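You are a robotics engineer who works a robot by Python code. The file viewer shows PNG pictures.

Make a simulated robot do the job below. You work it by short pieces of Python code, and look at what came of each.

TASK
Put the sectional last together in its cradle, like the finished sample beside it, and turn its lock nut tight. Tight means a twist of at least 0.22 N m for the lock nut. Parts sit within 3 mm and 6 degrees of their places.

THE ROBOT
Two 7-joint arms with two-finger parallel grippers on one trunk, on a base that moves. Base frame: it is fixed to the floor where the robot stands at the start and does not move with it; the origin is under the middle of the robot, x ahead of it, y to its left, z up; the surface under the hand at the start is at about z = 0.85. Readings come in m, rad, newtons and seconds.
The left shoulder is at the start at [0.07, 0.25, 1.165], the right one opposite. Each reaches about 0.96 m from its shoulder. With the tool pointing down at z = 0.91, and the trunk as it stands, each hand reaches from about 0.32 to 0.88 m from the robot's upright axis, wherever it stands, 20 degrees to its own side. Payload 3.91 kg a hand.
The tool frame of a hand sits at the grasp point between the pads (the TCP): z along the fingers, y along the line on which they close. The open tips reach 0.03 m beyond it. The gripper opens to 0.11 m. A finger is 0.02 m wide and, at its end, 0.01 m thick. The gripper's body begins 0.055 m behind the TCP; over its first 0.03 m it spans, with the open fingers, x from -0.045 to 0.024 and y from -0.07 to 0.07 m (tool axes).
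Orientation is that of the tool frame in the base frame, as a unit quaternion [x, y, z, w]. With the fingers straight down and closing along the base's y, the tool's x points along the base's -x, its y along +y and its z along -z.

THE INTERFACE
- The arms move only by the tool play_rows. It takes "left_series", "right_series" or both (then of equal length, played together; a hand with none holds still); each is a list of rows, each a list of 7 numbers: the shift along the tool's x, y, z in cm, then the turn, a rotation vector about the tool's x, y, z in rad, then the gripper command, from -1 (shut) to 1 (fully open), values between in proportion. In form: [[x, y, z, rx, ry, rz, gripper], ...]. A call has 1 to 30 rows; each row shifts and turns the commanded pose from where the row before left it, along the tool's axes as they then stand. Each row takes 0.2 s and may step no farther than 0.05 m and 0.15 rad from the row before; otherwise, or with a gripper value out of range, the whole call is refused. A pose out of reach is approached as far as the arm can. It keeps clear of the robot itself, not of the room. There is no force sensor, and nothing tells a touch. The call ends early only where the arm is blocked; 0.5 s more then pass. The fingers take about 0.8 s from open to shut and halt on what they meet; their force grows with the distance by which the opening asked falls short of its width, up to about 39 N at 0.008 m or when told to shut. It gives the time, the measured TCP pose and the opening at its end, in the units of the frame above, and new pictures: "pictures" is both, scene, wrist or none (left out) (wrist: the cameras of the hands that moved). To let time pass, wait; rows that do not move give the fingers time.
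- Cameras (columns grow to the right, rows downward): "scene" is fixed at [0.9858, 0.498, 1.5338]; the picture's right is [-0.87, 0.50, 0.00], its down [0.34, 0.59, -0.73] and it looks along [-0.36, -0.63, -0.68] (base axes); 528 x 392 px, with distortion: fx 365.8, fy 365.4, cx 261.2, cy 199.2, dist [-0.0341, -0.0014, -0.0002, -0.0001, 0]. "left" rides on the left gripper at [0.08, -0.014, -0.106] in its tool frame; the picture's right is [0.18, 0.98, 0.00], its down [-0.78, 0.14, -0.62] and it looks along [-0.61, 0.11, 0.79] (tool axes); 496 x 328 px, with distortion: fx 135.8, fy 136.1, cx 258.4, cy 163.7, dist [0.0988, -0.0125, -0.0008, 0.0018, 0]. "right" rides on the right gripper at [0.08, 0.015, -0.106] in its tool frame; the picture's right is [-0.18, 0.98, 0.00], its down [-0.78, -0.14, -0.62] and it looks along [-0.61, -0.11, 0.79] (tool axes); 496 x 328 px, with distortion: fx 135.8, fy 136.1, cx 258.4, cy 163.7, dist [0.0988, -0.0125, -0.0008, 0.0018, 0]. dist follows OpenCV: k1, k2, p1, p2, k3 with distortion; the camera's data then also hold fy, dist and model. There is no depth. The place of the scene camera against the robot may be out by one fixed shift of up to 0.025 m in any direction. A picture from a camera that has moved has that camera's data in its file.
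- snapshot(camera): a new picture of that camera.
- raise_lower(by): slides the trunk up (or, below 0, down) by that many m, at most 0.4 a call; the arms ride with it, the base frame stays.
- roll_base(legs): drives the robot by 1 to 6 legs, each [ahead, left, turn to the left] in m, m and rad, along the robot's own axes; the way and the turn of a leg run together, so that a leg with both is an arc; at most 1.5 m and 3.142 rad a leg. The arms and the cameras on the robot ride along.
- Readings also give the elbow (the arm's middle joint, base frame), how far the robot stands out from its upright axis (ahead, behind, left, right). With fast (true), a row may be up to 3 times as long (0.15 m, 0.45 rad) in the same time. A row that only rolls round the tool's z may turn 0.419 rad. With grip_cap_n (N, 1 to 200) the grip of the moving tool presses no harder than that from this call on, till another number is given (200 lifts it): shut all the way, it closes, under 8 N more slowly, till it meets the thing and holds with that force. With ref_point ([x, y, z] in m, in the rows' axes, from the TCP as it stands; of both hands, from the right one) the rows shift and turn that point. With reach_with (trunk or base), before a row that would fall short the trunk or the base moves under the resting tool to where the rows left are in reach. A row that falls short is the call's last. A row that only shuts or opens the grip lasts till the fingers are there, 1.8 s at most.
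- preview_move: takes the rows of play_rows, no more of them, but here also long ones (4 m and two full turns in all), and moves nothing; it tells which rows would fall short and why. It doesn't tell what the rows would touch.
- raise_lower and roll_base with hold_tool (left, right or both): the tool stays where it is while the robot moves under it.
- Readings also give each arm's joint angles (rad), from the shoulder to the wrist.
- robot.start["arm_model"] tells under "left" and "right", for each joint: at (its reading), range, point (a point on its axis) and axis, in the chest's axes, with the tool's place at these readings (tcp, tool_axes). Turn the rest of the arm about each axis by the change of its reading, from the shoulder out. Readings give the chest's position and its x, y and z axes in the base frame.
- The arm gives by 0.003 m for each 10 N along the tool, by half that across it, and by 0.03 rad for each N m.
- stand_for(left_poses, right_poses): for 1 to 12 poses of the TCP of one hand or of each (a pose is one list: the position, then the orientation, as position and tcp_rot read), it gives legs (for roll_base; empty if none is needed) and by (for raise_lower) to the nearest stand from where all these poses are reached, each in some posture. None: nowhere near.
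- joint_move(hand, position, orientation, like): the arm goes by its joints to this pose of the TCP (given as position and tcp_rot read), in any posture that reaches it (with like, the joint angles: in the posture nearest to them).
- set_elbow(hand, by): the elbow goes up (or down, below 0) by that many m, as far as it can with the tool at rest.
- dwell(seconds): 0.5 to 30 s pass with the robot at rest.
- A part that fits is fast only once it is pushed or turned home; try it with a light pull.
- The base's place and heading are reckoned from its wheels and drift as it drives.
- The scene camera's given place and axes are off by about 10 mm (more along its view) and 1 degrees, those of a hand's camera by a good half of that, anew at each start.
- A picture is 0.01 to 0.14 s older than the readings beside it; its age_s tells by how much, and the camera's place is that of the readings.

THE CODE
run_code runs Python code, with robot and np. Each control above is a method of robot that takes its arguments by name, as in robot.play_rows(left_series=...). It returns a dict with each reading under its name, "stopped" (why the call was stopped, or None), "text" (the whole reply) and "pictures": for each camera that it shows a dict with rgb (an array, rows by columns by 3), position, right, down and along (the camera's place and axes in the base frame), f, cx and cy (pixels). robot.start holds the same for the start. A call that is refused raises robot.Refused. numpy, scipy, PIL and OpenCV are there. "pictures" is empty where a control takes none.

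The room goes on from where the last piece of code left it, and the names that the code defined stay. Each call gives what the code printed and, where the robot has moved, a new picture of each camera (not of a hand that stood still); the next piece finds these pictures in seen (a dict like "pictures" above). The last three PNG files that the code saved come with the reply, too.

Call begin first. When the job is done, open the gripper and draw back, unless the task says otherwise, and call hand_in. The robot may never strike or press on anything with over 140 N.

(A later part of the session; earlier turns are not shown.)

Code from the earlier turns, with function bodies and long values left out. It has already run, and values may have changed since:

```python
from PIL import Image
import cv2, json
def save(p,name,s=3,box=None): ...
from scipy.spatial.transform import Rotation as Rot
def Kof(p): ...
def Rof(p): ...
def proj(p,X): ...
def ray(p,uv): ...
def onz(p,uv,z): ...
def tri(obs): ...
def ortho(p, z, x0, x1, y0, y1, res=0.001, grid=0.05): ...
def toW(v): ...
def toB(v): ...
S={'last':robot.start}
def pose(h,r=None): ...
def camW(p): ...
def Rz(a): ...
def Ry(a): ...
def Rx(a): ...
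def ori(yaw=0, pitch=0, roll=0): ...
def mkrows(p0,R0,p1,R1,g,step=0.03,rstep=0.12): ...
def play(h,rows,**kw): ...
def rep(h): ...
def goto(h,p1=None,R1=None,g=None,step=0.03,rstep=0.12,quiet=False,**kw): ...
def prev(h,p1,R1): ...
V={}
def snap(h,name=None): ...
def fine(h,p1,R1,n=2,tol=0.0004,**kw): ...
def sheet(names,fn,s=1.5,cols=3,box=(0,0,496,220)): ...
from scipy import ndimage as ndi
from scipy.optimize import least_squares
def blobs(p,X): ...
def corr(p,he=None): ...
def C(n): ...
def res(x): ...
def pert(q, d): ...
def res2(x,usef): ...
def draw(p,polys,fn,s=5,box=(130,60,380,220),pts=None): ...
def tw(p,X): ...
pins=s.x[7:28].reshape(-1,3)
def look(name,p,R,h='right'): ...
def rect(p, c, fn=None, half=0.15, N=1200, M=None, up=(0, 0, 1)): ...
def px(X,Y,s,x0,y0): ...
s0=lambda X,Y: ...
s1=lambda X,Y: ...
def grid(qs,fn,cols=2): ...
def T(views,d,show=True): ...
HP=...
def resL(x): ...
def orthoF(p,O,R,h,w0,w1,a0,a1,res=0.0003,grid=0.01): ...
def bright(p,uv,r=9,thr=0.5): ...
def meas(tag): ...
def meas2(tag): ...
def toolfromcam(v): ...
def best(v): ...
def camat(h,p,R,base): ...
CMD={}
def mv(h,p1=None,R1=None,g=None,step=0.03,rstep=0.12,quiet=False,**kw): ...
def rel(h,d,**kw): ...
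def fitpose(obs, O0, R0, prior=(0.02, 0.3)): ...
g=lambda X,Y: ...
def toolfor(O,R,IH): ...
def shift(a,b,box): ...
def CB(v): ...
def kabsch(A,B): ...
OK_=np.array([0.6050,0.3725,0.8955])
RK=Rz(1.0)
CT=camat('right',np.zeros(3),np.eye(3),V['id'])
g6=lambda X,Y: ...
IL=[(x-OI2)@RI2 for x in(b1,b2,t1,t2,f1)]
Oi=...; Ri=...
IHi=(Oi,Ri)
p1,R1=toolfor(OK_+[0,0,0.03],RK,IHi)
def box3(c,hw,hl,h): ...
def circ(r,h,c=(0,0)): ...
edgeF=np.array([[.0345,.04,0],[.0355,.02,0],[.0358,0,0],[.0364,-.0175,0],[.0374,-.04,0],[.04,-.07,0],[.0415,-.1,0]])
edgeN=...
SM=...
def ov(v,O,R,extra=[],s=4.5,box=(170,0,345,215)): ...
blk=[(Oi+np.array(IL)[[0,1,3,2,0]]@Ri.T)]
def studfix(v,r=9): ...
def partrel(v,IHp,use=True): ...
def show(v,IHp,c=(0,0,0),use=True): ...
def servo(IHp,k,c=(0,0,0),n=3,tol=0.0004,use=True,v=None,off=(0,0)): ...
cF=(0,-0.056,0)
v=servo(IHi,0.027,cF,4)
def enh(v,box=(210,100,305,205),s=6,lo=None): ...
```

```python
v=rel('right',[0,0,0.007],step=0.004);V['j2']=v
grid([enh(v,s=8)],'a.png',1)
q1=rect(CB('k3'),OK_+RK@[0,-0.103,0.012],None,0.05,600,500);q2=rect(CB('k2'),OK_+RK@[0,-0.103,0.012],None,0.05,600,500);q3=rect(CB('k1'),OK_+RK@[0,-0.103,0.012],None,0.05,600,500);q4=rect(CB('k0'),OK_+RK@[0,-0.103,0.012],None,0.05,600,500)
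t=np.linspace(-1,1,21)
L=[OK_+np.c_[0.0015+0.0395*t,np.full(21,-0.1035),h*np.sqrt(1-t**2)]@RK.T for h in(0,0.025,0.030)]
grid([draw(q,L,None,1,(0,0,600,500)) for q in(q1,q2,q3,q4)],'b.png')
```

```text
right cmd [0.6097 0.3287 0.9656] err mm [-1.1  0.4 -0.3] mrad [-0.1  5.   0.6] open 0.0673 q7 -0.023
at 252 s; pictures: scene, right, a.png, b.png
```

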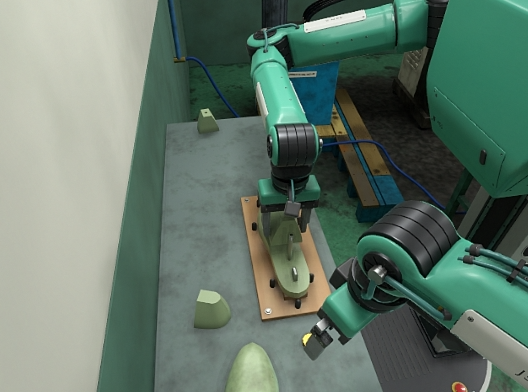

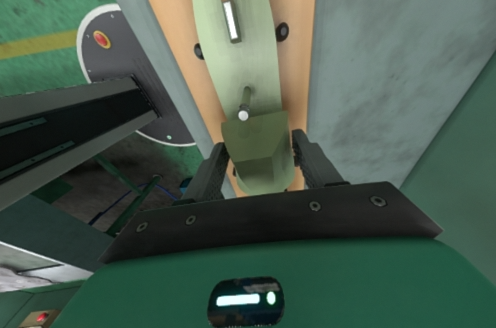

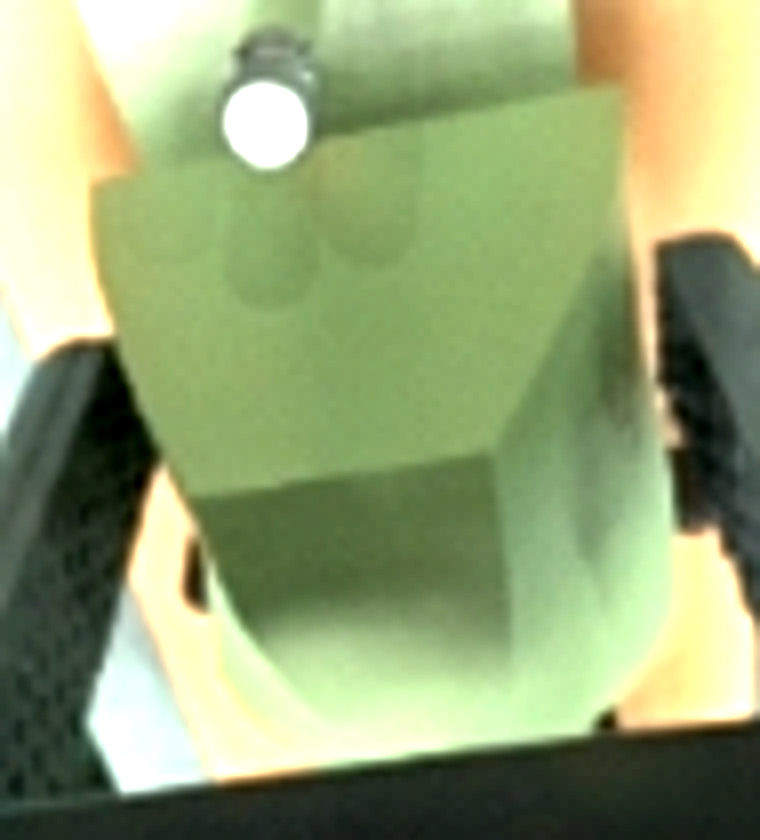

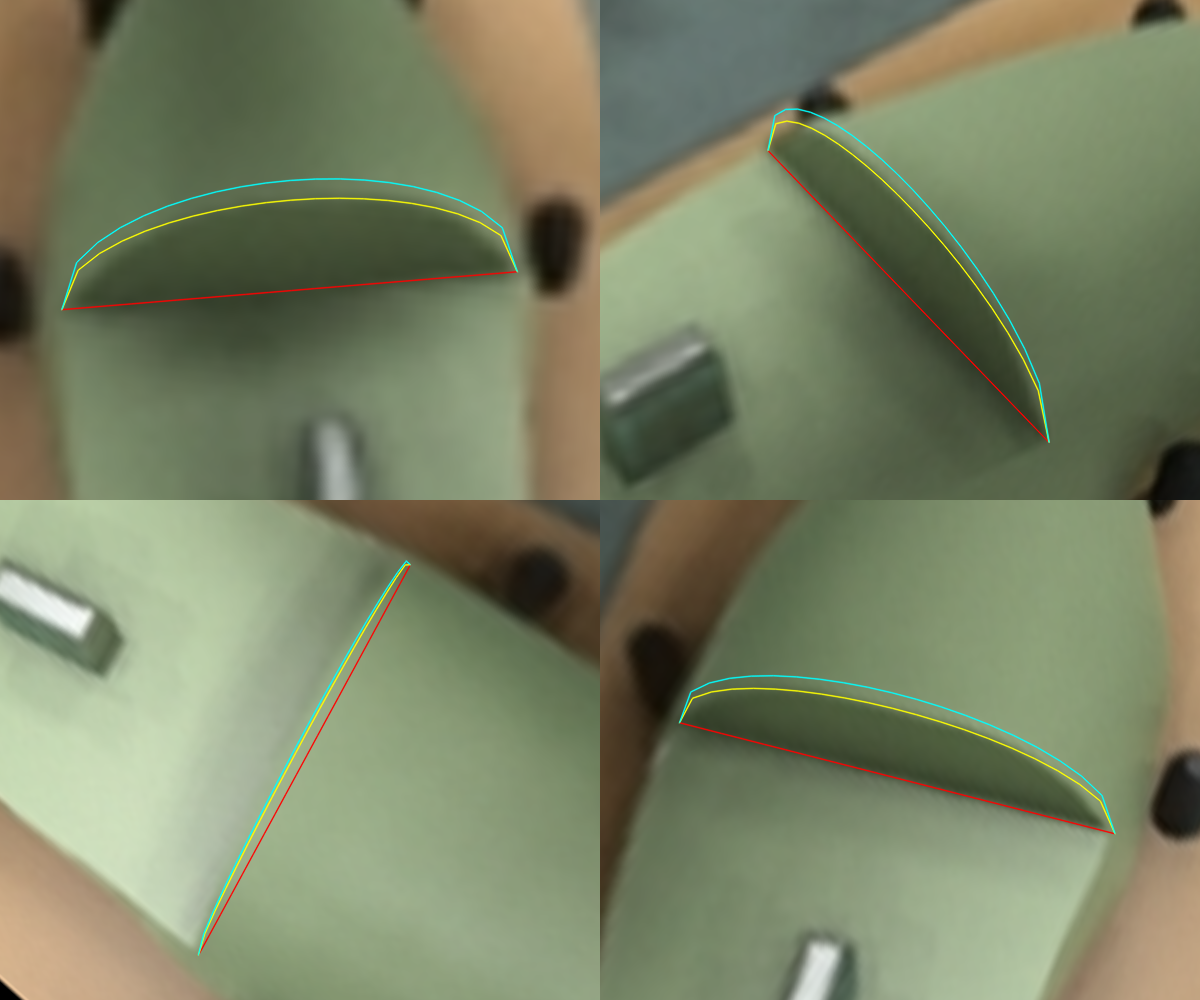

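```python
g8=lambda X,Y:np.array(px(X,Y,8,210,100))
Oi2,Ri2=fitpose([(CT,l,g8(*u),s_) for l,u,s_ in zip(IL,[(93,185),(623,86),(193,498),(492,451)],[.2,.2,.25,.2])],*IHi,prior=(0.0015,0.04))
print('change: mm at contact',np.round(((Oi2+Ri2@[0,-0.05,0.006])-(Oi+Ri@[0,-0.05,0.006]))@Ri*1000,2),'deg',np.round(np.degrees(Rot.from_matrix(Ri.T@Ri2).as_rotvec()),2))
TB=(238,150,280,166)
def topedge(v):
    g=cv2.GaussianBlur(v['rgb'][:,:,1].astype(np.float32),(0,0),0.6)
    prof=np.mean([ndi.map_coordinates(g,[np.arange(145,175,0.1)-(x-255)*0.155,np.full(300,x)],order=3) for x in range(240,268)],0)
    return round(145+0.1*np.argmin(np.gradient(prof)),1)
print([topedge(V[n]) for n in('ih','j0','j1','j2')])
IHi=(Oi2,Ri2)
v=servo(IHi,0.033,cF,4,off=(0,0.002));print(topedge(v))
for i in range(5):
    v=rel('right',[0,0,-0.002],quiet=True);ec,r=show(v,IHi,cF);print(topedge(v),S['last']['right_opening'])
    if abs(topedge(v)-topedge(V['j2']))>0.5 or ec[2]<0.0245: break
```

```text
O [ 0.0434 -0.0024  0.04  ] yaw,pitch,roll [ -89.45    2.75 -178.78] res [-1.4  0.   1.5  0.2  1.2  0.8 -1.  -0.6]
change: mm at contact [-0.12 -0.93 -1.14] deg [-2.58 -0.05 -0.45]
[np.float64(162.9), np.float64(162.8), np.float64(162.4), np.float64(158.5)]
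   part at (w,a,k) mm [ 0.5 -0.9 32.4] rot deg [-2.54 -0.18 -0.46] studfix [0.2 0.9]
   part at (w,a,k) mm [-0.2  1.4 32.7] rot deg [-0.58 -0.17  0.13] studfix [-0.   0.5]
   part at (w,a,k) mm [ 0.8  1.6 33.8] rot deg [-0.17 -0.    0.11] studfix [0.5 0.9]
   part at (w,a,k) mm [-0.3  1.9 33.1] rot deg [-0.1  -0.07  0.08] studfix [0.3 0.6]
158.5
   part at (w,a,k) mm [-0.7  1.7 31. ] rot deg [-0.17  0.01  0.05] studfix [0.  1.4]
158.5 0.0673
   part at (w,a,k) mm [-0.6  2.1 29.2] rot deg [-0.11  0.02  0.05] studfix [0.3 0.5]
158.5 0.0673
   part at (w,a,k) mm [-0.2  1.7 26.6] rot deg [-0.09  0.07 -0.01] studfix [0.3 0.9]
158.5 0.0673
   part at (w,a,k) mm [-0.4  1.6 24.2] rot deg [-0.17  0.01  0.06] studfix [0.3 1.3]
158.5 0.0673
at 256 s; pictures: scene, right
```

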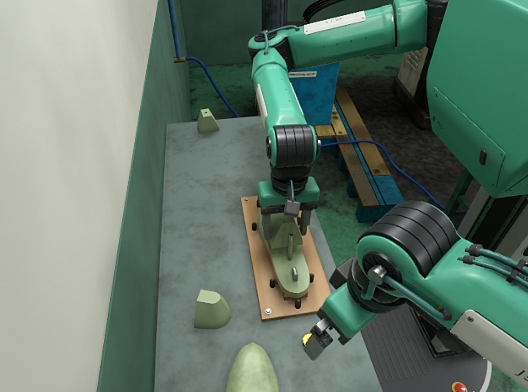

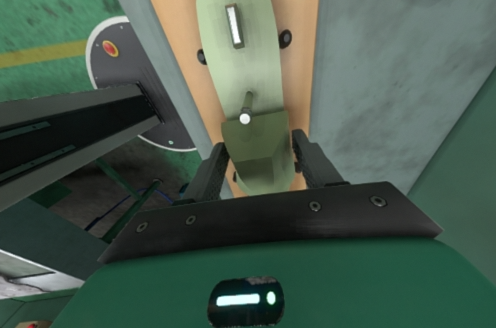

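```python
v=servo(IHi,0.024,cF,3,off=(0,0.0006));ref=v
def lower(IHp,c,kend,dz=0.0015,n=20,chk=None,use=True):
    v=snap('right');k0=partrel(v,IHp,use)[0][2];z0=CMD['right'][0][2];t0=chk(v) if chk else 0
    for i in range(n):
        v=rel('right',[0,0,-dz],quiet=True);ec,r=show(v,IHp,c,use)
        lag=ec[2]-(k0+CMD['right'][0][2]-z0);t=chk(v) if chk else 0
        print('      lag %.1f'%(lag*1000),t,S['last']['right_opening'])
        if lag>0.0022 or np.abs(np.array(t)-t0).max()>0.7 or ec[2]<kend: break
    return v
v=lower(IHi,cF,0.012,chk=topedge)
```

```text
part at (w,a,k) mm [-0.4  1.6 24.2] rot deg [-0.17  0.01  0.06] studfix [0.3 1.3]
   part at (w,a,k) mm [-0.5  1.5 24.2] rot deg [-0.17  0.01  0.06] studfix [0.3 1.3]
   part at (w,a,k) mm [ 0.3  0.6 24.9] rot deg [ 0.46 -0.02 -0.38] studfix [-0.1  0.1]
   part at (w,a,k) mm [-0.  -0.1 24.6] rot deg [-0.13  0.2   0.08] studfix [0.2 0.5]
   part at (w,a,k) mm [-0.1  0.4 23. ] rot deg [-0.1   0.22  0.02] studfix [0.  0.7]
      lag 0.0 158.6 0.0673
   part at (w,a,k) mm [-0.1  0.4 20.8] rot deg [-0.09  0.22  0.1 ] studfix [0.8 1.4]
      lag -0.6 158.6 0.0673
   part at (w,a,k) mm [ 0.1  0.6 20.5] rot deg [-0.16  0.1   0.09] studfix [-0.1 -0.2]
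      lag 0.5 158.6 0.0673
   part at (w,a,k) mm [-0.1  0.6 18.2] rot deg [-0.12  0.14  0.08] studfix [0.6 1. ]
      lag -0.3 158.6 0.0673
   part at (w,a,k) mm [ 0.3  0.5 17.5] rot deg [0.01 0.25 0.  ] studfix [ 0.8 -0.2]
      lag 0.5 158.6 0.0673
   part at (w,a,k) mm [-0.2  0.  14.1] rot deg [-0.1   0.15  0.1 ] studfix [0.3 0.4]
      lag -1.3 158.6 0.0673
   part at (w,a,k) mm [ 0.   0.2 13.8] rot deg [-0.16  0.25  0.02] studfix [0.7 0.7]
      lag -0.2 158.6 0.0673
   part at (w,a,k) mm [ 0.   0.5 12.6] rot deg [-0.18  0.32  0.07] studfix [-0.1  0.6]
      lag 0.2 158.6 0.0673
   part at (w,a,k) mm [ 0.1  0.4 10.8] rot deg [-0.18  0.23  0.13] studfix [0.1 0.1]
      lag -0.1 158.6 0.0673
at 262 s; pictures: scene, right
```

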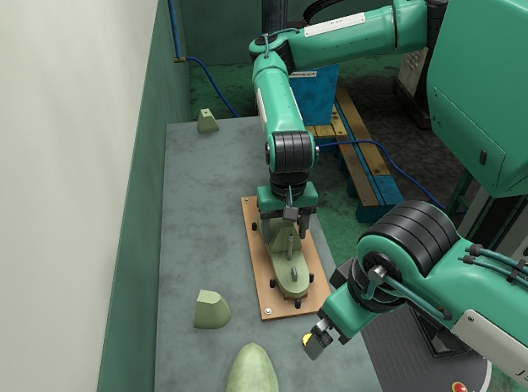

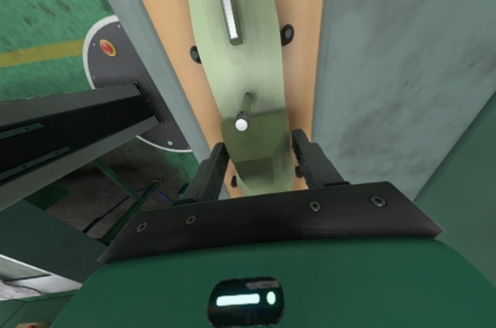

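```python
v=lower(IHi,cF,-0.003,chk=topedge,n=12)
Image.fromarray(np.hstack([ov(v,OK_,RK,[],4.5),draw(v,[],None,4.5,(170,0,345,215))])).save('a.png')
```

```text
part at (w,a,k) mm [0.1 0.6 9.4] rot deg [-0.18  0.17  0.05] studfix [0.5 0.2]
      lag 0.2 158.6 0.0673
   part at (w,a,k) mm [-0.3 -0.   7.4] rot deg [-0.07  0.18  0.16] studfix [1.1 0.2]
      lag -0.2 158.6 0.0673
   part at (w,a,k) mm [0.  0.1 6.3] rot deg [-0.18  0.15  0.12] studfix [0.8 0.5]
      lag 0.1 158.6 0.0673
   part at (w,a,k) mm [-1.1  0.5  4.6] rot deg [-0.12  0.16  0.01] studfix [0.9 0.4]
      lag -0.0 158.6 0.0673
   part at (w,a,k) mm [-0.8  0.5  2.7] rot deg [-0.05  0.1   0.13] studfix [0.4 0.5]
      lag -0.5 158.6 0.0673
   part at (w,a,k) mm [-0.8  1.   1.7] rot deg [-0.05  0.08  0.04] studfix [ 0.4 -0.2]
      lag 0.0 158.6 0.0673
   part at (w,a,k) mm [-1.   0.5  1.2] rot deg [-0.04  0.05  0.23] studfix [ 0.8 -0.6]
      lag 1.1 158.7 0.0673
   part at (w,a,k) mm [-0.7  0.4  1.2] rot deg [-0.06  0.03  0.21] studfix [ 0.8 -0.5]
      lag 2.5 158.7 0.0673
at 266 s; pictures: scene, right, a.png
```

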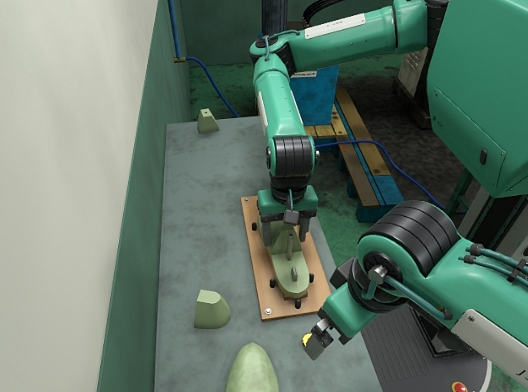

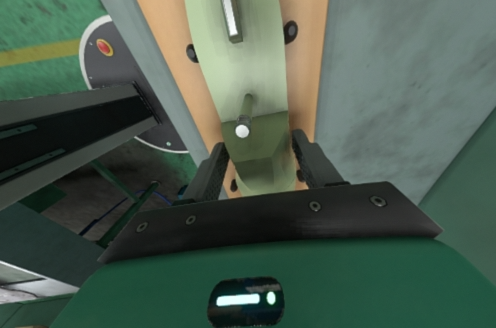

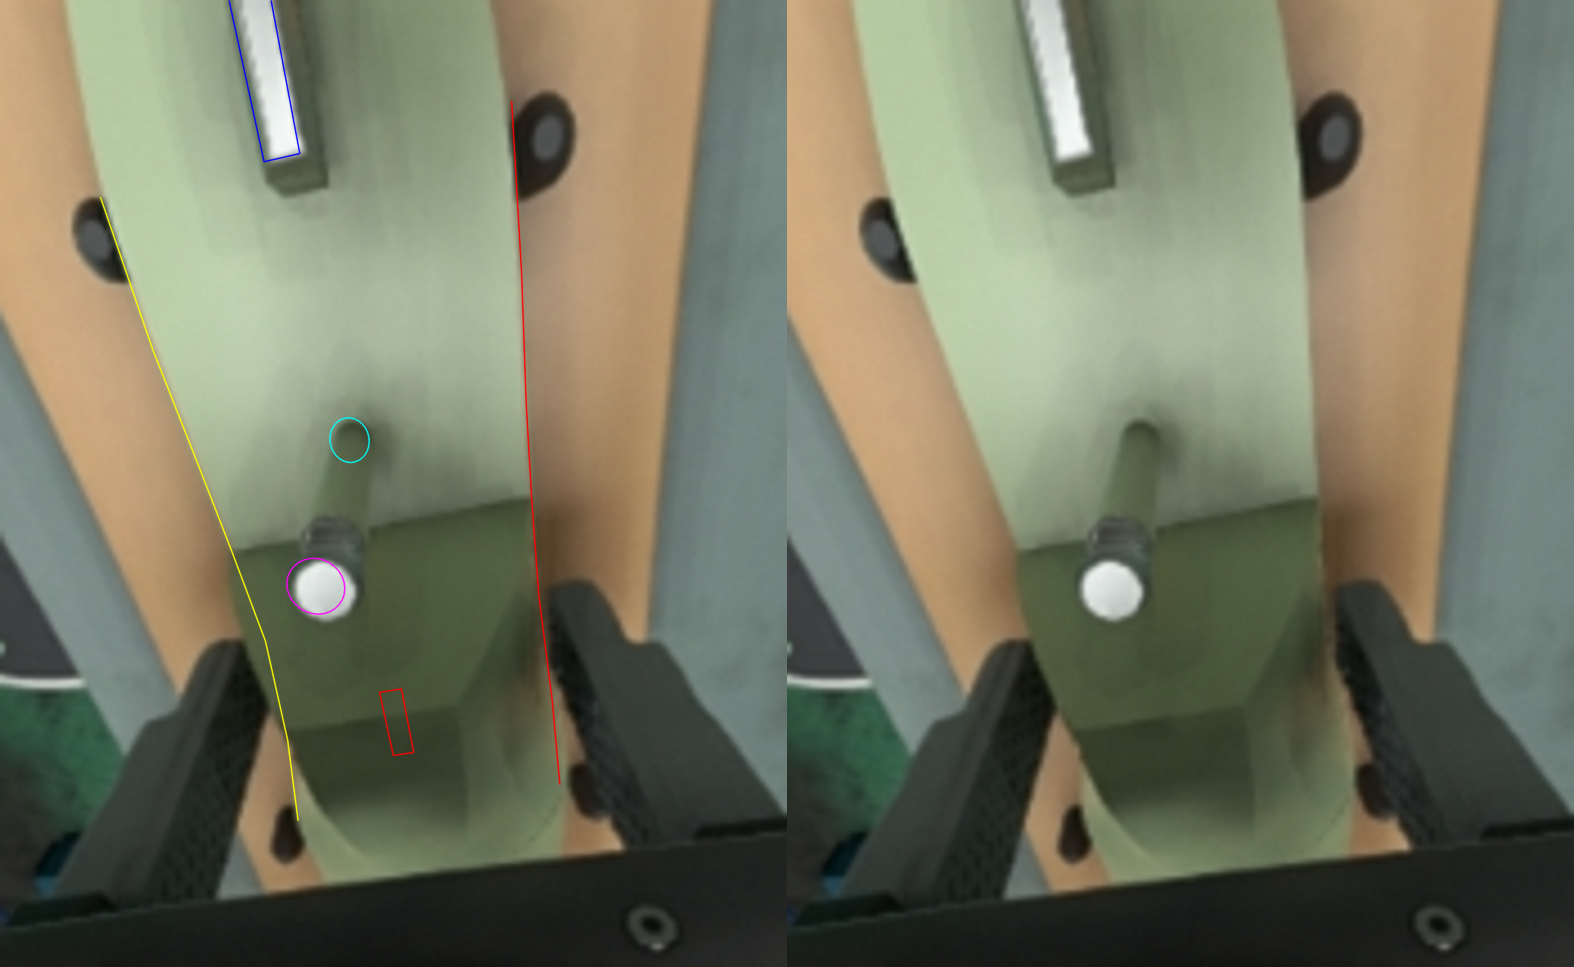

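```python
rel('right',[0,0,0.0015],quiet=True)
play('right',[[0,0,0,0,0,0,0.4]]);play('right',[[0,0,0,0,0,0,0.7]])
rel('right',[0,0,0.10],step=0.015)
mv('left',[0.52,0.66,1.10],ori(-20))
V['m0']=mv('right',[0.61,0.43,1.03],ori(-89),g=1)
V['m1']=mv('right',[0.60,0.36,1.02],ori(0,20))
grid([rect(CB('m0'),[0.606,0.39,0.91],None,0.09,750,750),rect(CB('m1'),[0.606,0.33,0.92],None,0.11,750,750)],'a.png')
RH=Rz(-17.7+90);fb=np.array([0.8011,0.4428,0.851]);OH=fb-RH@[0.0008,0.0175,0]
for k in HP: print(k,np.round((HP[k]-OH)@RH,4))
RTh=np.c_[RH[:,1],RH[:,0],-RH[:,2]];ph_=OH+RH@[0.0008,0.045,0.036]
V['ha']=mv('right',ph_+[0,0,0.14],RTh)
V['hb']=mv('right',ph_+[0,0,0.06],RTh,step=0.015)
V['hc']=mv('right',ph_+[0,0,0.025],RTh,step=0.012)
grid([draw(CB(n),[],None,6,(200,80,325,200),pts=np.array(list(HP.values()))) for n in('hb','hc')],'b.png')
```

```text
right cmd [0.6093 0.3288 1.0332] err mm [ 0.5 -0.3  2.1] mrad [-4.1  3.6  3. ] open 0.0934 q7 -0.023
left cmd [0.52 0.66 1.1 ] err mm [-2.9  1.3  0.3] mrad [ 0.9 -5.2  9.1] open 0.1101 q7 0.593
right cmd [0.61 0.43 1.03] err mm [-0.4 -1.1  0.7] mrad [ 0.9 -0.3  2.3] open 0.1098 q7 0.014
right cmd [0.6  0.36 1.02] err mm [-0.  -0.5 -0.1] mrad [-2.8  3.7  5.3] open 0.1098 q7 -1.292
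tf+ [0.0129 0.0248 0.0645]
tf- [-0.013   0.025   0.0638]
tr [0.0006 0.0671 0.0645]
br [ 0.001  0.083 -0.   ]
bf- [-0.0334  0.0171  0.0066]
right cmd [0.7749 0.4512 1.027 ] err mm [-2.3  0.1  1. ] mrad [-2.3  2.5  5. ] open 0.1098 q7 -1.695
right cmd [0.7749 0.4512 0.947 ] err mm [-1.3 -0.7  0.3] mrad [-1.5  4.9  4.6] open 0.1098 q7 -1.726
right cmd [0.7749 0.4512 0.912 ] err mm [-1.8 -0.1 -1. ] mrad [1.5 4.4 2.8] open 0.1098 q7 -1.745
at 280 s; pictures: scene, right, left, a.png, b.png
```

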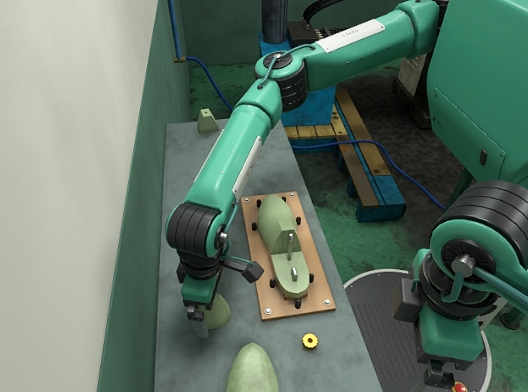

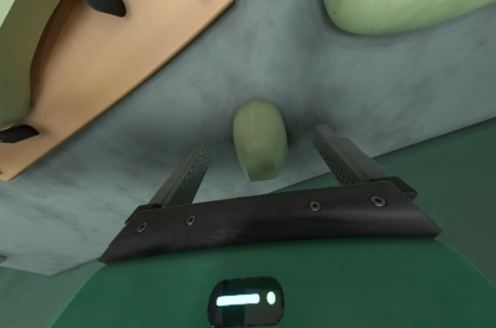

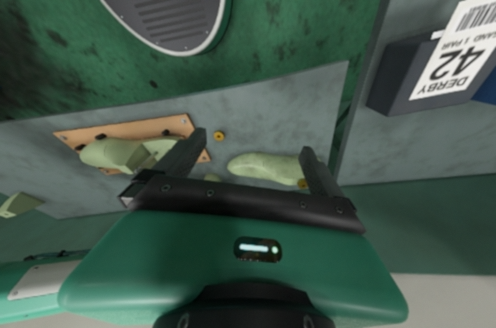

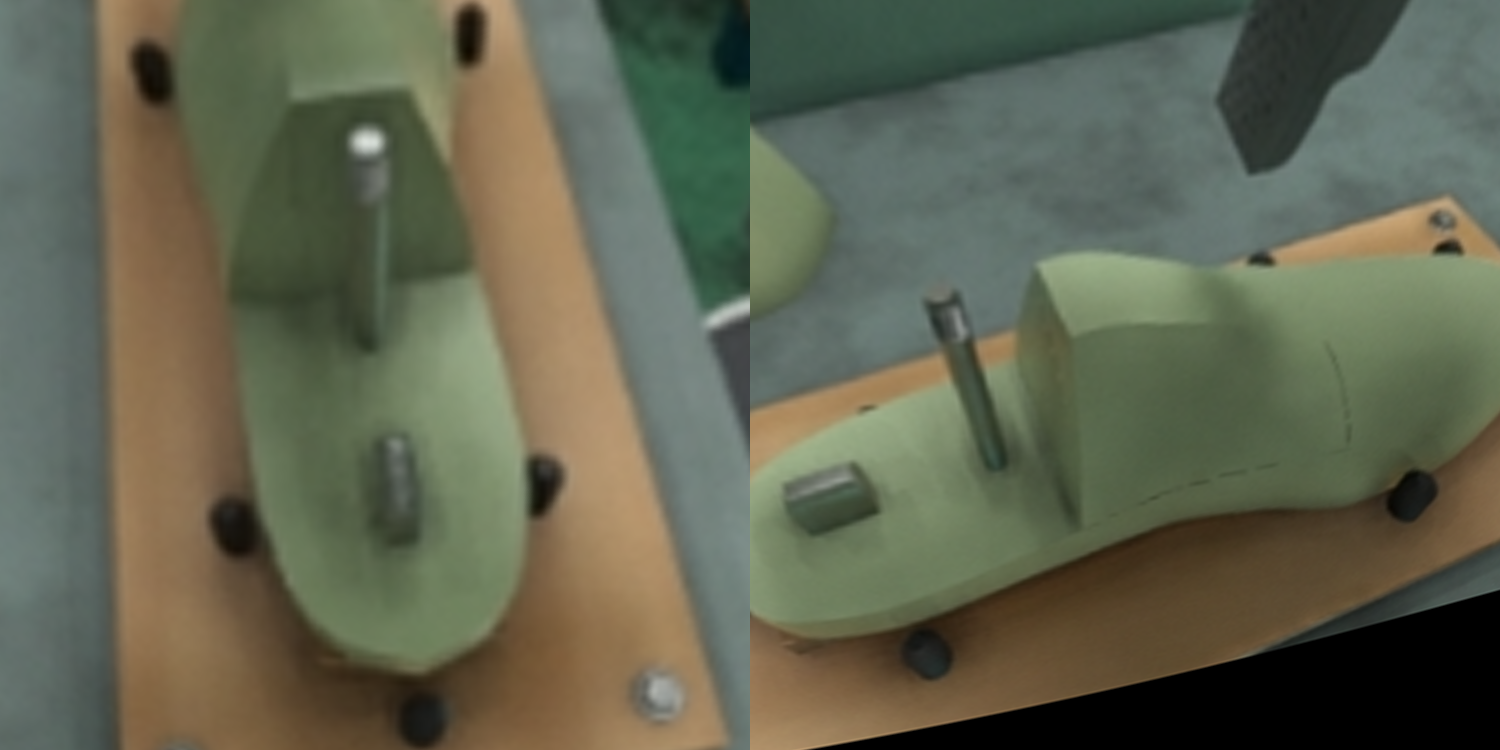

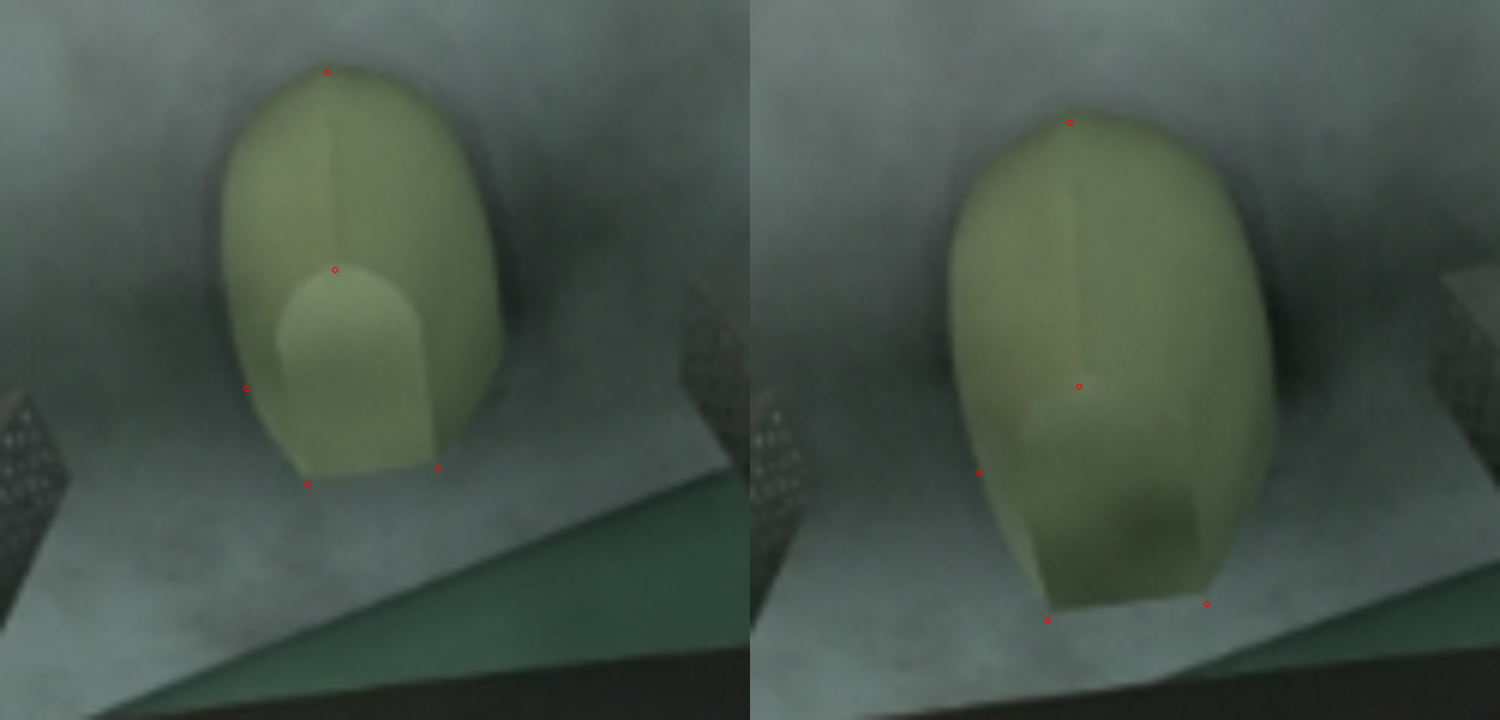

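```python
V['hd']=mv('right',ph_+RH@[0,0.0005,0.0005],RTh,step=0.008)
r=play('right',[[0,0,0,0,0,0,0.45]]);print(r['right_opening'])
r=play('right',[[0,0,0,0,0,0,-1]],grip_cap_n=10);print(r['right_opening'])
V['he']=mv('right')
r=play('right',[[0,0,0,0,0,0,-1]]*3,grip_cap_n=200);print(r['right_opening'])
V['hf']=mv('right')
V['hg']=rel('right',[0,0,0.015],step=0.005)
S['last']=robot.dwell(seconds=2);V['hh']=snap('right');print(S['last']['right_opening'])
grid([draw(V[n],[],None,6,(200,90,325,210)) for n in('hd','he','hf','hh')],'a.png',2)
```

```text
right cmd [0.7744 0.4513 0.8875] err mm [ 0.1 -0.9  0.9] mrad [-0.7  3.3  3. ] open 0.1098 q7 -1.765
0.08
0.0625
right cmd [0.7744 0.4513 0.8875] err mm [-1.  -0.3  0.4] mrad [0.  3.2 2.9] open 0.0625 q7 -1.765
0.0615
right cmd [0.7744 0.4513 0.8875] err mm [-1.1 -0.   0.6] mrad [-0.3  0.6  2.1] open 0.0615 q7 -1.759
right cmd [0.7744 0.4513 0.9025] err mm [-1.4 -0.4  0.4] mrad [-1.6  2.9  4.7] open 0.0613 q7 -1.747
0.0613
at 288 s; pictures: scene, right, a.png
```

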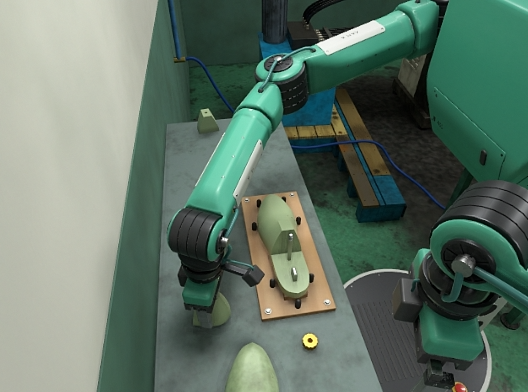

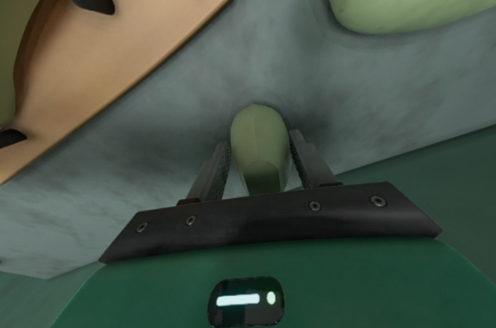

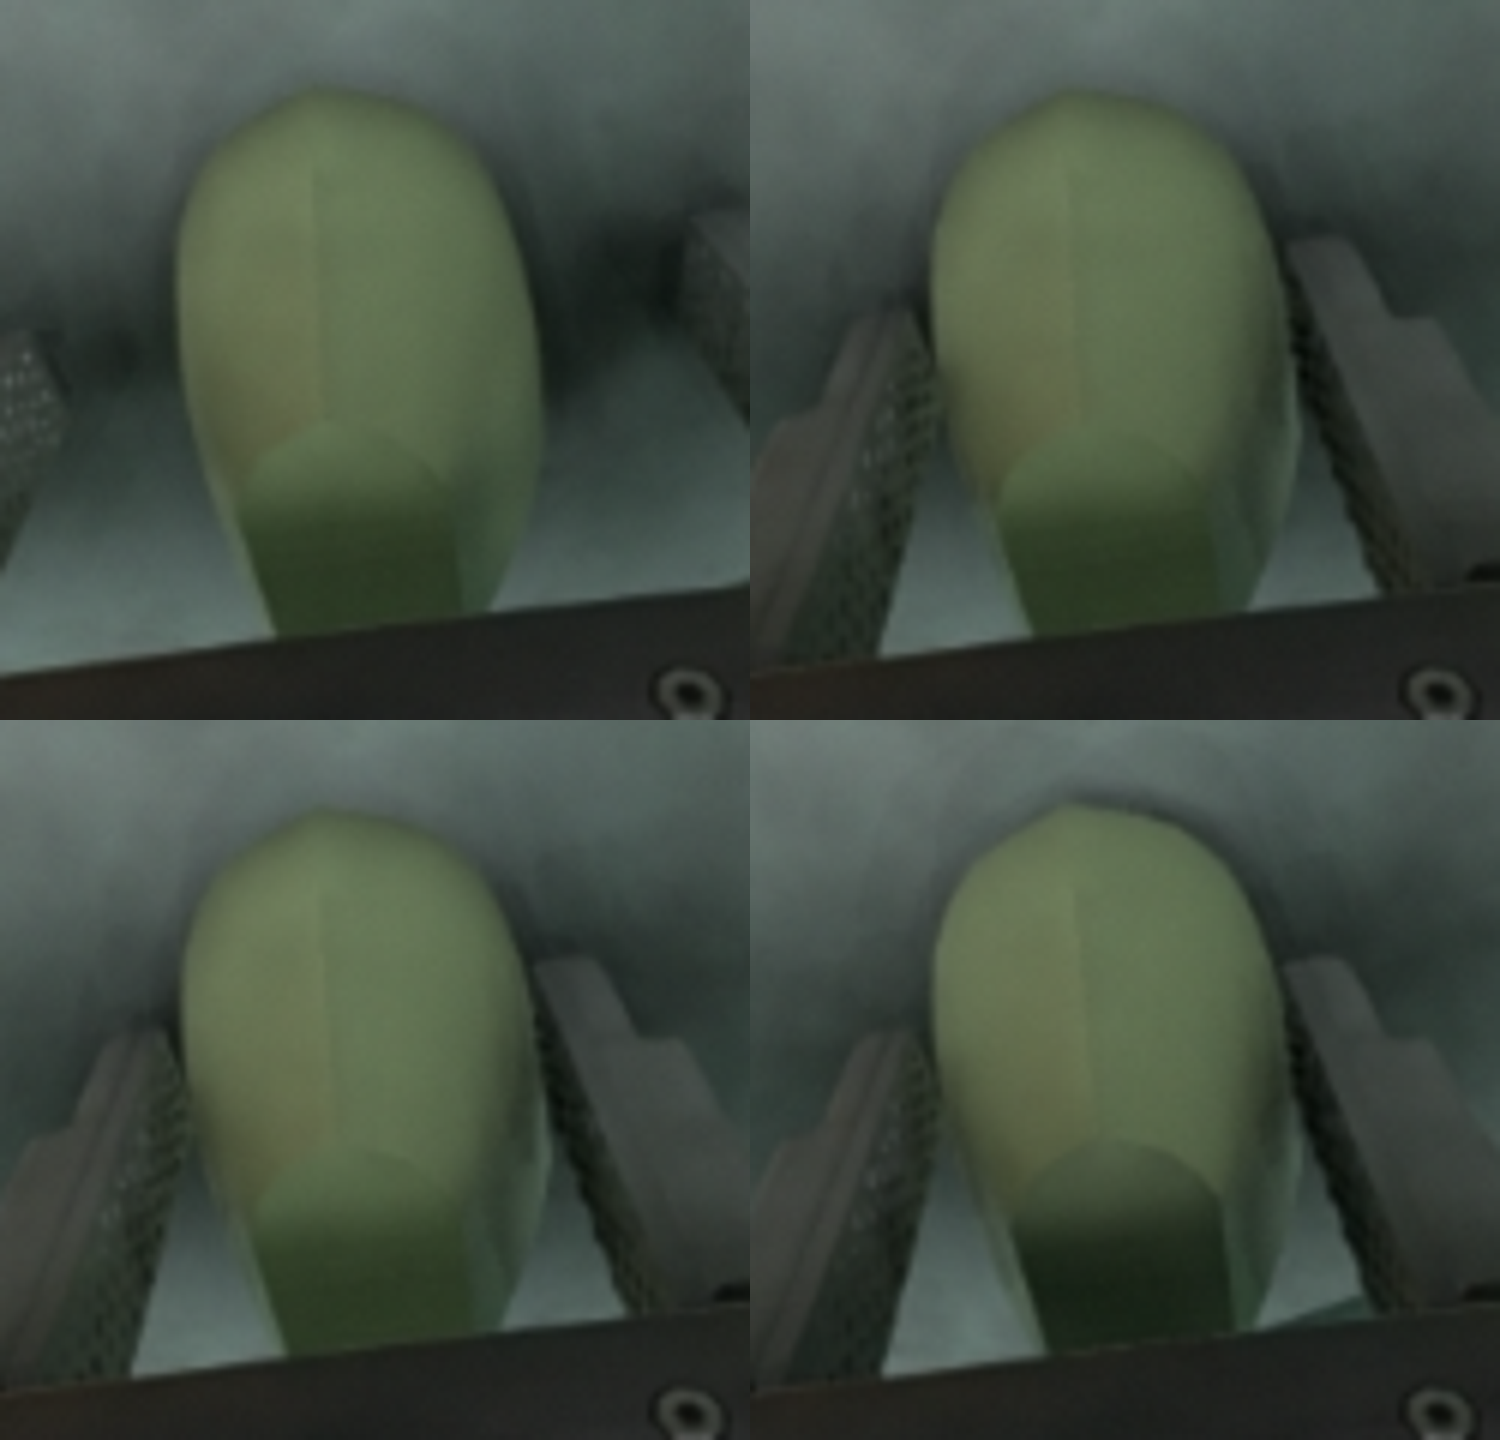

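```python
g6=lambda X,Y:np.array(px(X,Y,6,200,90))
q=CB('hd');tp,tR=q['tp'],q['tR']
bt=onz(q,[g6(314,86)],0.851)[0];tt=onz(q,[g6(325,416)],0.9155)[0]
eL=onz(q,[g6(236,507),g6(278,638)],0.9155);eR=onz(q,[g6(455,505),g6(463,612)],0.9155)
print(np.round((np.vstack([bt,tt,eL,eR])-OH)@RH,4))
qb=CB('hb');g6b=lambda X,Y:np.array(px(X,Y,6,200,80))
print(np.round((np.vstack([onz(qb,[g6b(327,64)],0.851),onz(qb,[g6b(336,264),g6b(308,478),g6b(437,463),g6b(277,335),g6b(420,322)],0.9155)])-OH)@RH,4))
rel('right',[0,0,0.11],step=0.012)
IHh=((OH+RH@[0,0.001,0]-tp)@tR,tR.T@RH)
p1,R1=toolfor(OK_+[0,0,0.095],RK,IHh);mv('right',p1+[0,0.015,0],R1,step=0.012,rstep=0.08)
p1,R1=toolfor(OK_+[0,0,0.04],RK,IHh);V['n0']=mv('right',p1+[0,0.002,0],R1,step=0.008)
grid([enh(V['hh'],(210,95,305,200),7),enh(V['n0'],(210,95,305,200),7)],'a.png')
Image.fromarray(ov(V['n0'],OK_,RK,[],4.5)).save('b.png')
```

```text
[[ 0.0009  0.0835  0.    ]
 [ 0.0009  0.0677  0.0645]
 [-0.0118  0.0568  0.0645]
 [-0.0124  0.0331  0.0645]
 [ 0.0131  0.0525  0.0645]
 [ 0.0123  0.0338  0.0645]]
[[ 0.0014  0.0844  0.    ]
 [ 0.0009  0.0679  0.0645]
 [-0.0124  0.0269  0.0645]
 [ 0.0128  0.026   0.0645]
 [-0.0114  0.0575  0.0645]
 [ 0.0131  0.0555  0.0645]]
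right cmd [0.7744 0.4513 1.0125] err mm [-0.5 -1.3  1. ] mrad [-2.1  1.5  2.2] open 0.0613 q7 -1.698
right cmd [0.6042 0.4316 1.0279] err mm [-1.7 -1.6 -0.8] mrad [-2.2 -1.2  5.7] open 0.0613 q7 0.035
right cmd [0.6042 0.4186 0.9729] err mm [-1.7  0.3 -0.1] mrad [-1.8  0.1  8.6] open 0.0613 q7 0.023
at 296 s; pictures: scene, right, a.png, b.png
```

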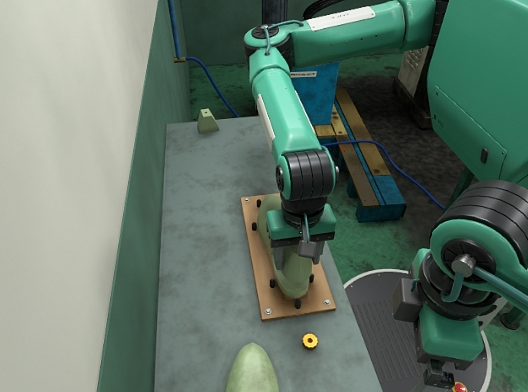

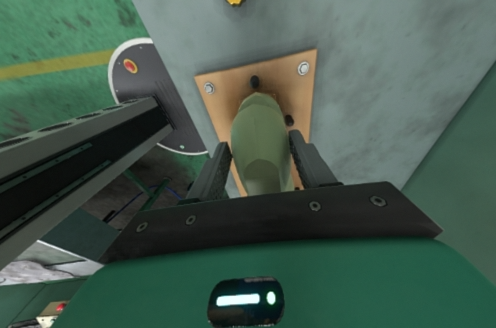

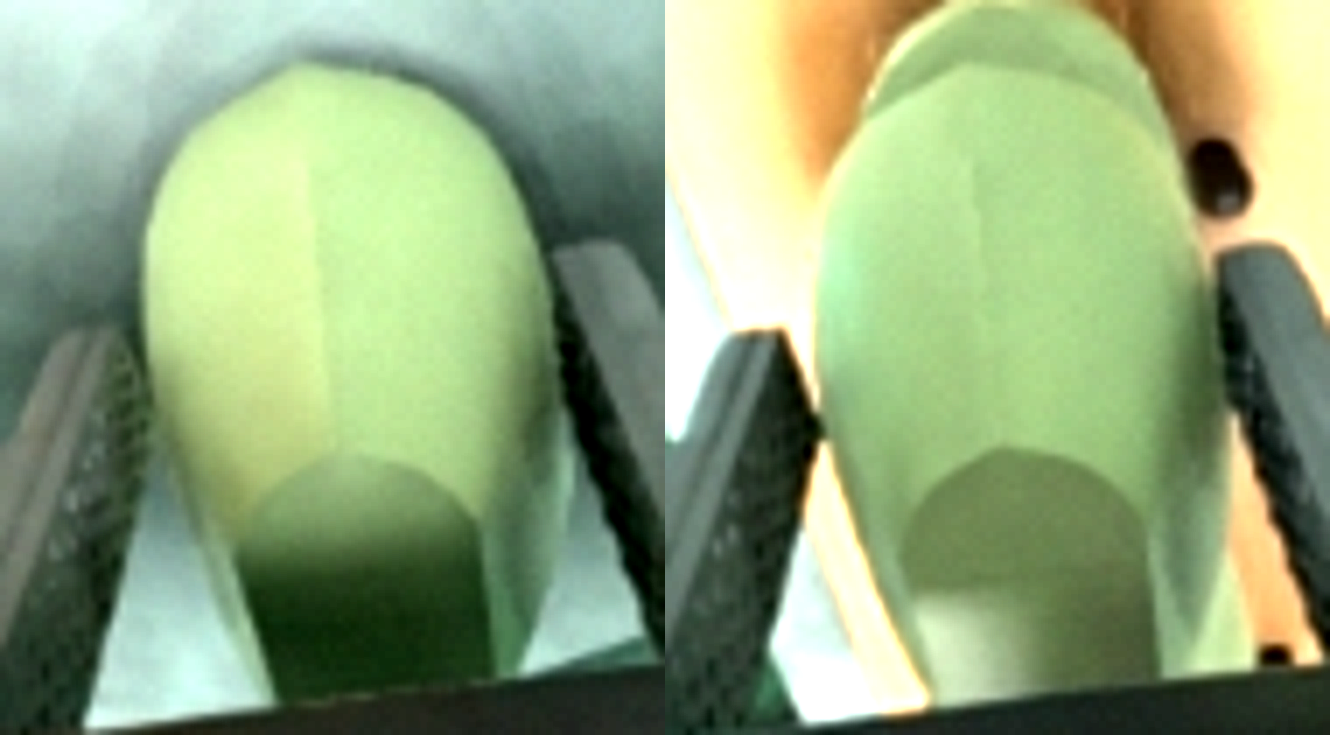

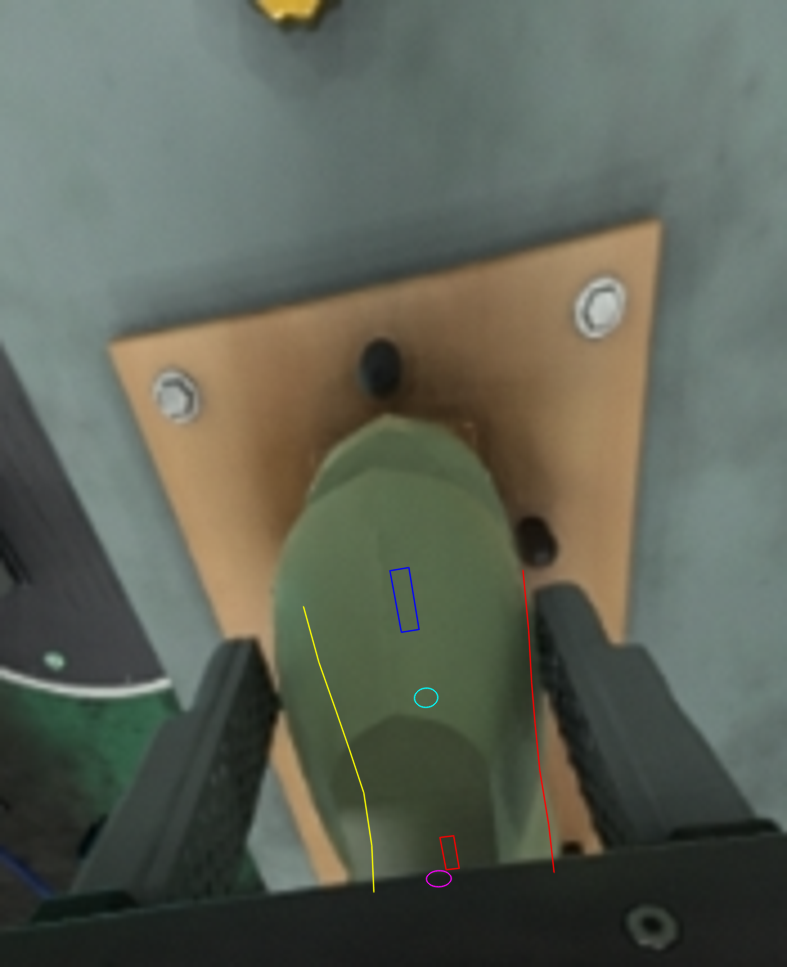

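```python
HL=(np.vstack([bt,tt,eL,eR])-OH)@RH-[0.0005,0,0]
g7=lambda X,Y:np.array(px(X,Y,7,210,95))
def fitH(tipb,tipt,Lpts,Rpts,IH0):
    def f(x):
        R=Rot.from_rotvec(x[3:]).as_matrix()@IH0[1];U=proj(CT,IH0[0]+x[:3]+HL@R.T);o=list((U[0]-tipb)/.3)+list((U[1]-tipt)/.3)
        for (i,j),ps in(((2,3),Lpts),((4,5),Rpts)):
            d=U[j]-U[i];nn=np.array([d[1],-d[0]])/np.linalg.norm(d);o+=[(p_-U[i])@nn/.3 for p_ in ps]
        c=np.array([0,0.036,0.006]);dc=IH0[0]+x[:3]+R@c-IH0[0]-IH0[1]@c
        return np.r_[o,dc/0.0008,x[3:]/0.03]
    s=least_squares(f,np.zeros(6),x_scale=0.001);print(np.round(s.fun,1),np.round(s.x[:3]*1000,1),np.round(np.degrees(s.x[3:]),2))
    return IH0[0]+s.x[:3],Rot.from_rotvec(s.x[3:]).as_matrix()@IH0[1]
q=CB('hd');IH0h=((OH+RH@[0.0005,0,0]-q['tp'])@q['tR'],q['tR'].T@RH)
IHh=fitH(g7(303,62),g7(339,447),[g7(236,555),g7(278,700)],[g7(480,522),g7(497,676)],IH0h)
def pinfix(v,js=(6,)):
    q=CB(v);b=blobs(q,pins)
    return np.mean([onz(q,[b[j]],pins[j][2])[0]-pins[j] for j in js if j in b],0)
dS=studfix(V['m0'])[0];dP=pinfix(V['m0']);print('stud',dS,'pin',dP, [np.round(pinfix(V['m0'],(j,)),4) for j in (2,3)])
q=CB('m0');print('heel tip, tenon',(onz(rect(q,[0.606,0.39,0.91],None,0.09,750,750),[(420,660)],0.8955)-OK_)@RK,(onz(rect(q,[0.606,0.39,0.91],None,0.09,750,750),[(397,472)],0.9167)-OK_)@RK)
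print(pinfix(V['n0']))
```

```text
[-0.3  0.3 -0.5 -0.2  1.1 -0.2 -2.4  1.3 -0.   1.6  1.3  0.8  0.3 -0.2] [0.  1.3 1.4] [ 1.46  0.59 -0.37]
numpy/_core/fromnumeric.py:3860: RuntimeWarning: Mean of empty slice.
  return _methods._mean(a, axis=axis, dtype=dtype,
numpy/_core/_methods.py:144: RuntimeWarning: invalid value encountered in scalar divide
  ret = ret.dtype.type(ret / rcount)
stud [ 0.0001207  -0.00051583  0.        ] pin [ 0.00246885 -0.00465485  0.        ] [array([-0.0017, -0.0002,  0.    ]), np.float64(nan)]
heel tip, tenon [[0.00074674 0.08253583 0.        ]] [[0.00052593 0.04555972 0.0212    ]]
[ 0.00233958 -0.00309345  0.        ]
at 296 s; pictures: none, as the robot has not moved
```

```python
def boardimg(v,m=0):
    im=ortho(CB(v),0.861,0.515-m,0.695+m,0.470-m,0.497+m,0.0005,0).astype(np.float32)
    o=(im[:,:,0]-im[:,:,2])/(im.sum(2)+20); return cv2.GaussianBlur(np.clip(o,-0.02,0.12),(0,0),1)
BT=boardimg(V['m0']);BM=np.ones(BT.shape,np.uint8)
def boardfix(v):
    im=boardimg(v,0.01);W=np.array([[1,0,20],[0,1,20]],np.float32)
    cc,W=cv2.findTransformECC(BT,im,W,cv2.MOTION_TRANSLATION,(3,200,1e-6),None,1)
    return np.array([-(W[1,2]-20)*0.0005,-(W[0,2]-20)*0.0005,0])+[0.0004,-0.0008,0],cc
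print(boardfix(V['m0']),boardfix(V['n0']))
_studfix=studfix
studfix=boardfix
cH=(0,0.0465,0)
v=servo(IHh,0.027,cH,5)
def hov(v):
    q=CB(v);d=boardfix(v)[0]
    sole=np.array([[-.0318,0,0],[-.0328,.02,0],[-.0325,.04,0],[-.0275,.06,0],[-.0225,.07,0],[-.011,.08,0],[0.0005,.0835,0],[.012,.08,0],[.024,.07,0],[.03,.06,0],[.0345,.04,0],[.0355,.02,0]])
    return draw(q,[OK_+d+sole@RK.T,q['tp']+(IHh[0]+sole@IHh[1].T)@q['tR'].T,q['tp']+(IHh[0]+HL[[3,2,1,4,5]]@IHh[1].T)@q['tR'].T],None,7,(205,70,310,200))
grid([hov(v),draw(v,[],None,7,(205,70,310,200))],'a.png')
```

```text
(array([ 0.00040558, -0.0007922 ,  0.        ]), 0.9999771891291467) (array([ 0.0009849 , -0.00050153,  0.        ]), 0.9970754232698997)
   part at (w,a,k) mm [-1.1  1.9 38.9] rot deg [0.47 1.47 0.86] studfix [ 1.  -0.5]
   part at (w,a,k) mm [-0.5 -0.6 28.8] rot deg [-0.01  0.19  0.03] studfix [ 1.1 -1.6]
   part at (w,a,k) mm [ 0.6 -0.5 26.8] rot deg [0.02 0.33 0.03] studfix [ 0.6 -1.4]
   part at (w,a,k) mm [ 0.1 -0.2 25.9] rot deg [-0.07 -0.07 -0.  ] studfix [ 0.3 -0.7]
   part at (w,a,k) mm [ 0.1  1.  28. ] rot deg [-0.14 -0.08 -0.07] studfix [ 0.4 -1.3]
   part at (w,a,k) mm [-0.2 -0.  27.7] rot deg [-0.12 -0.15  0.05] studfix [ 0.9 -0.9]
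at 299 s; pictures: scene, right, a.png
```

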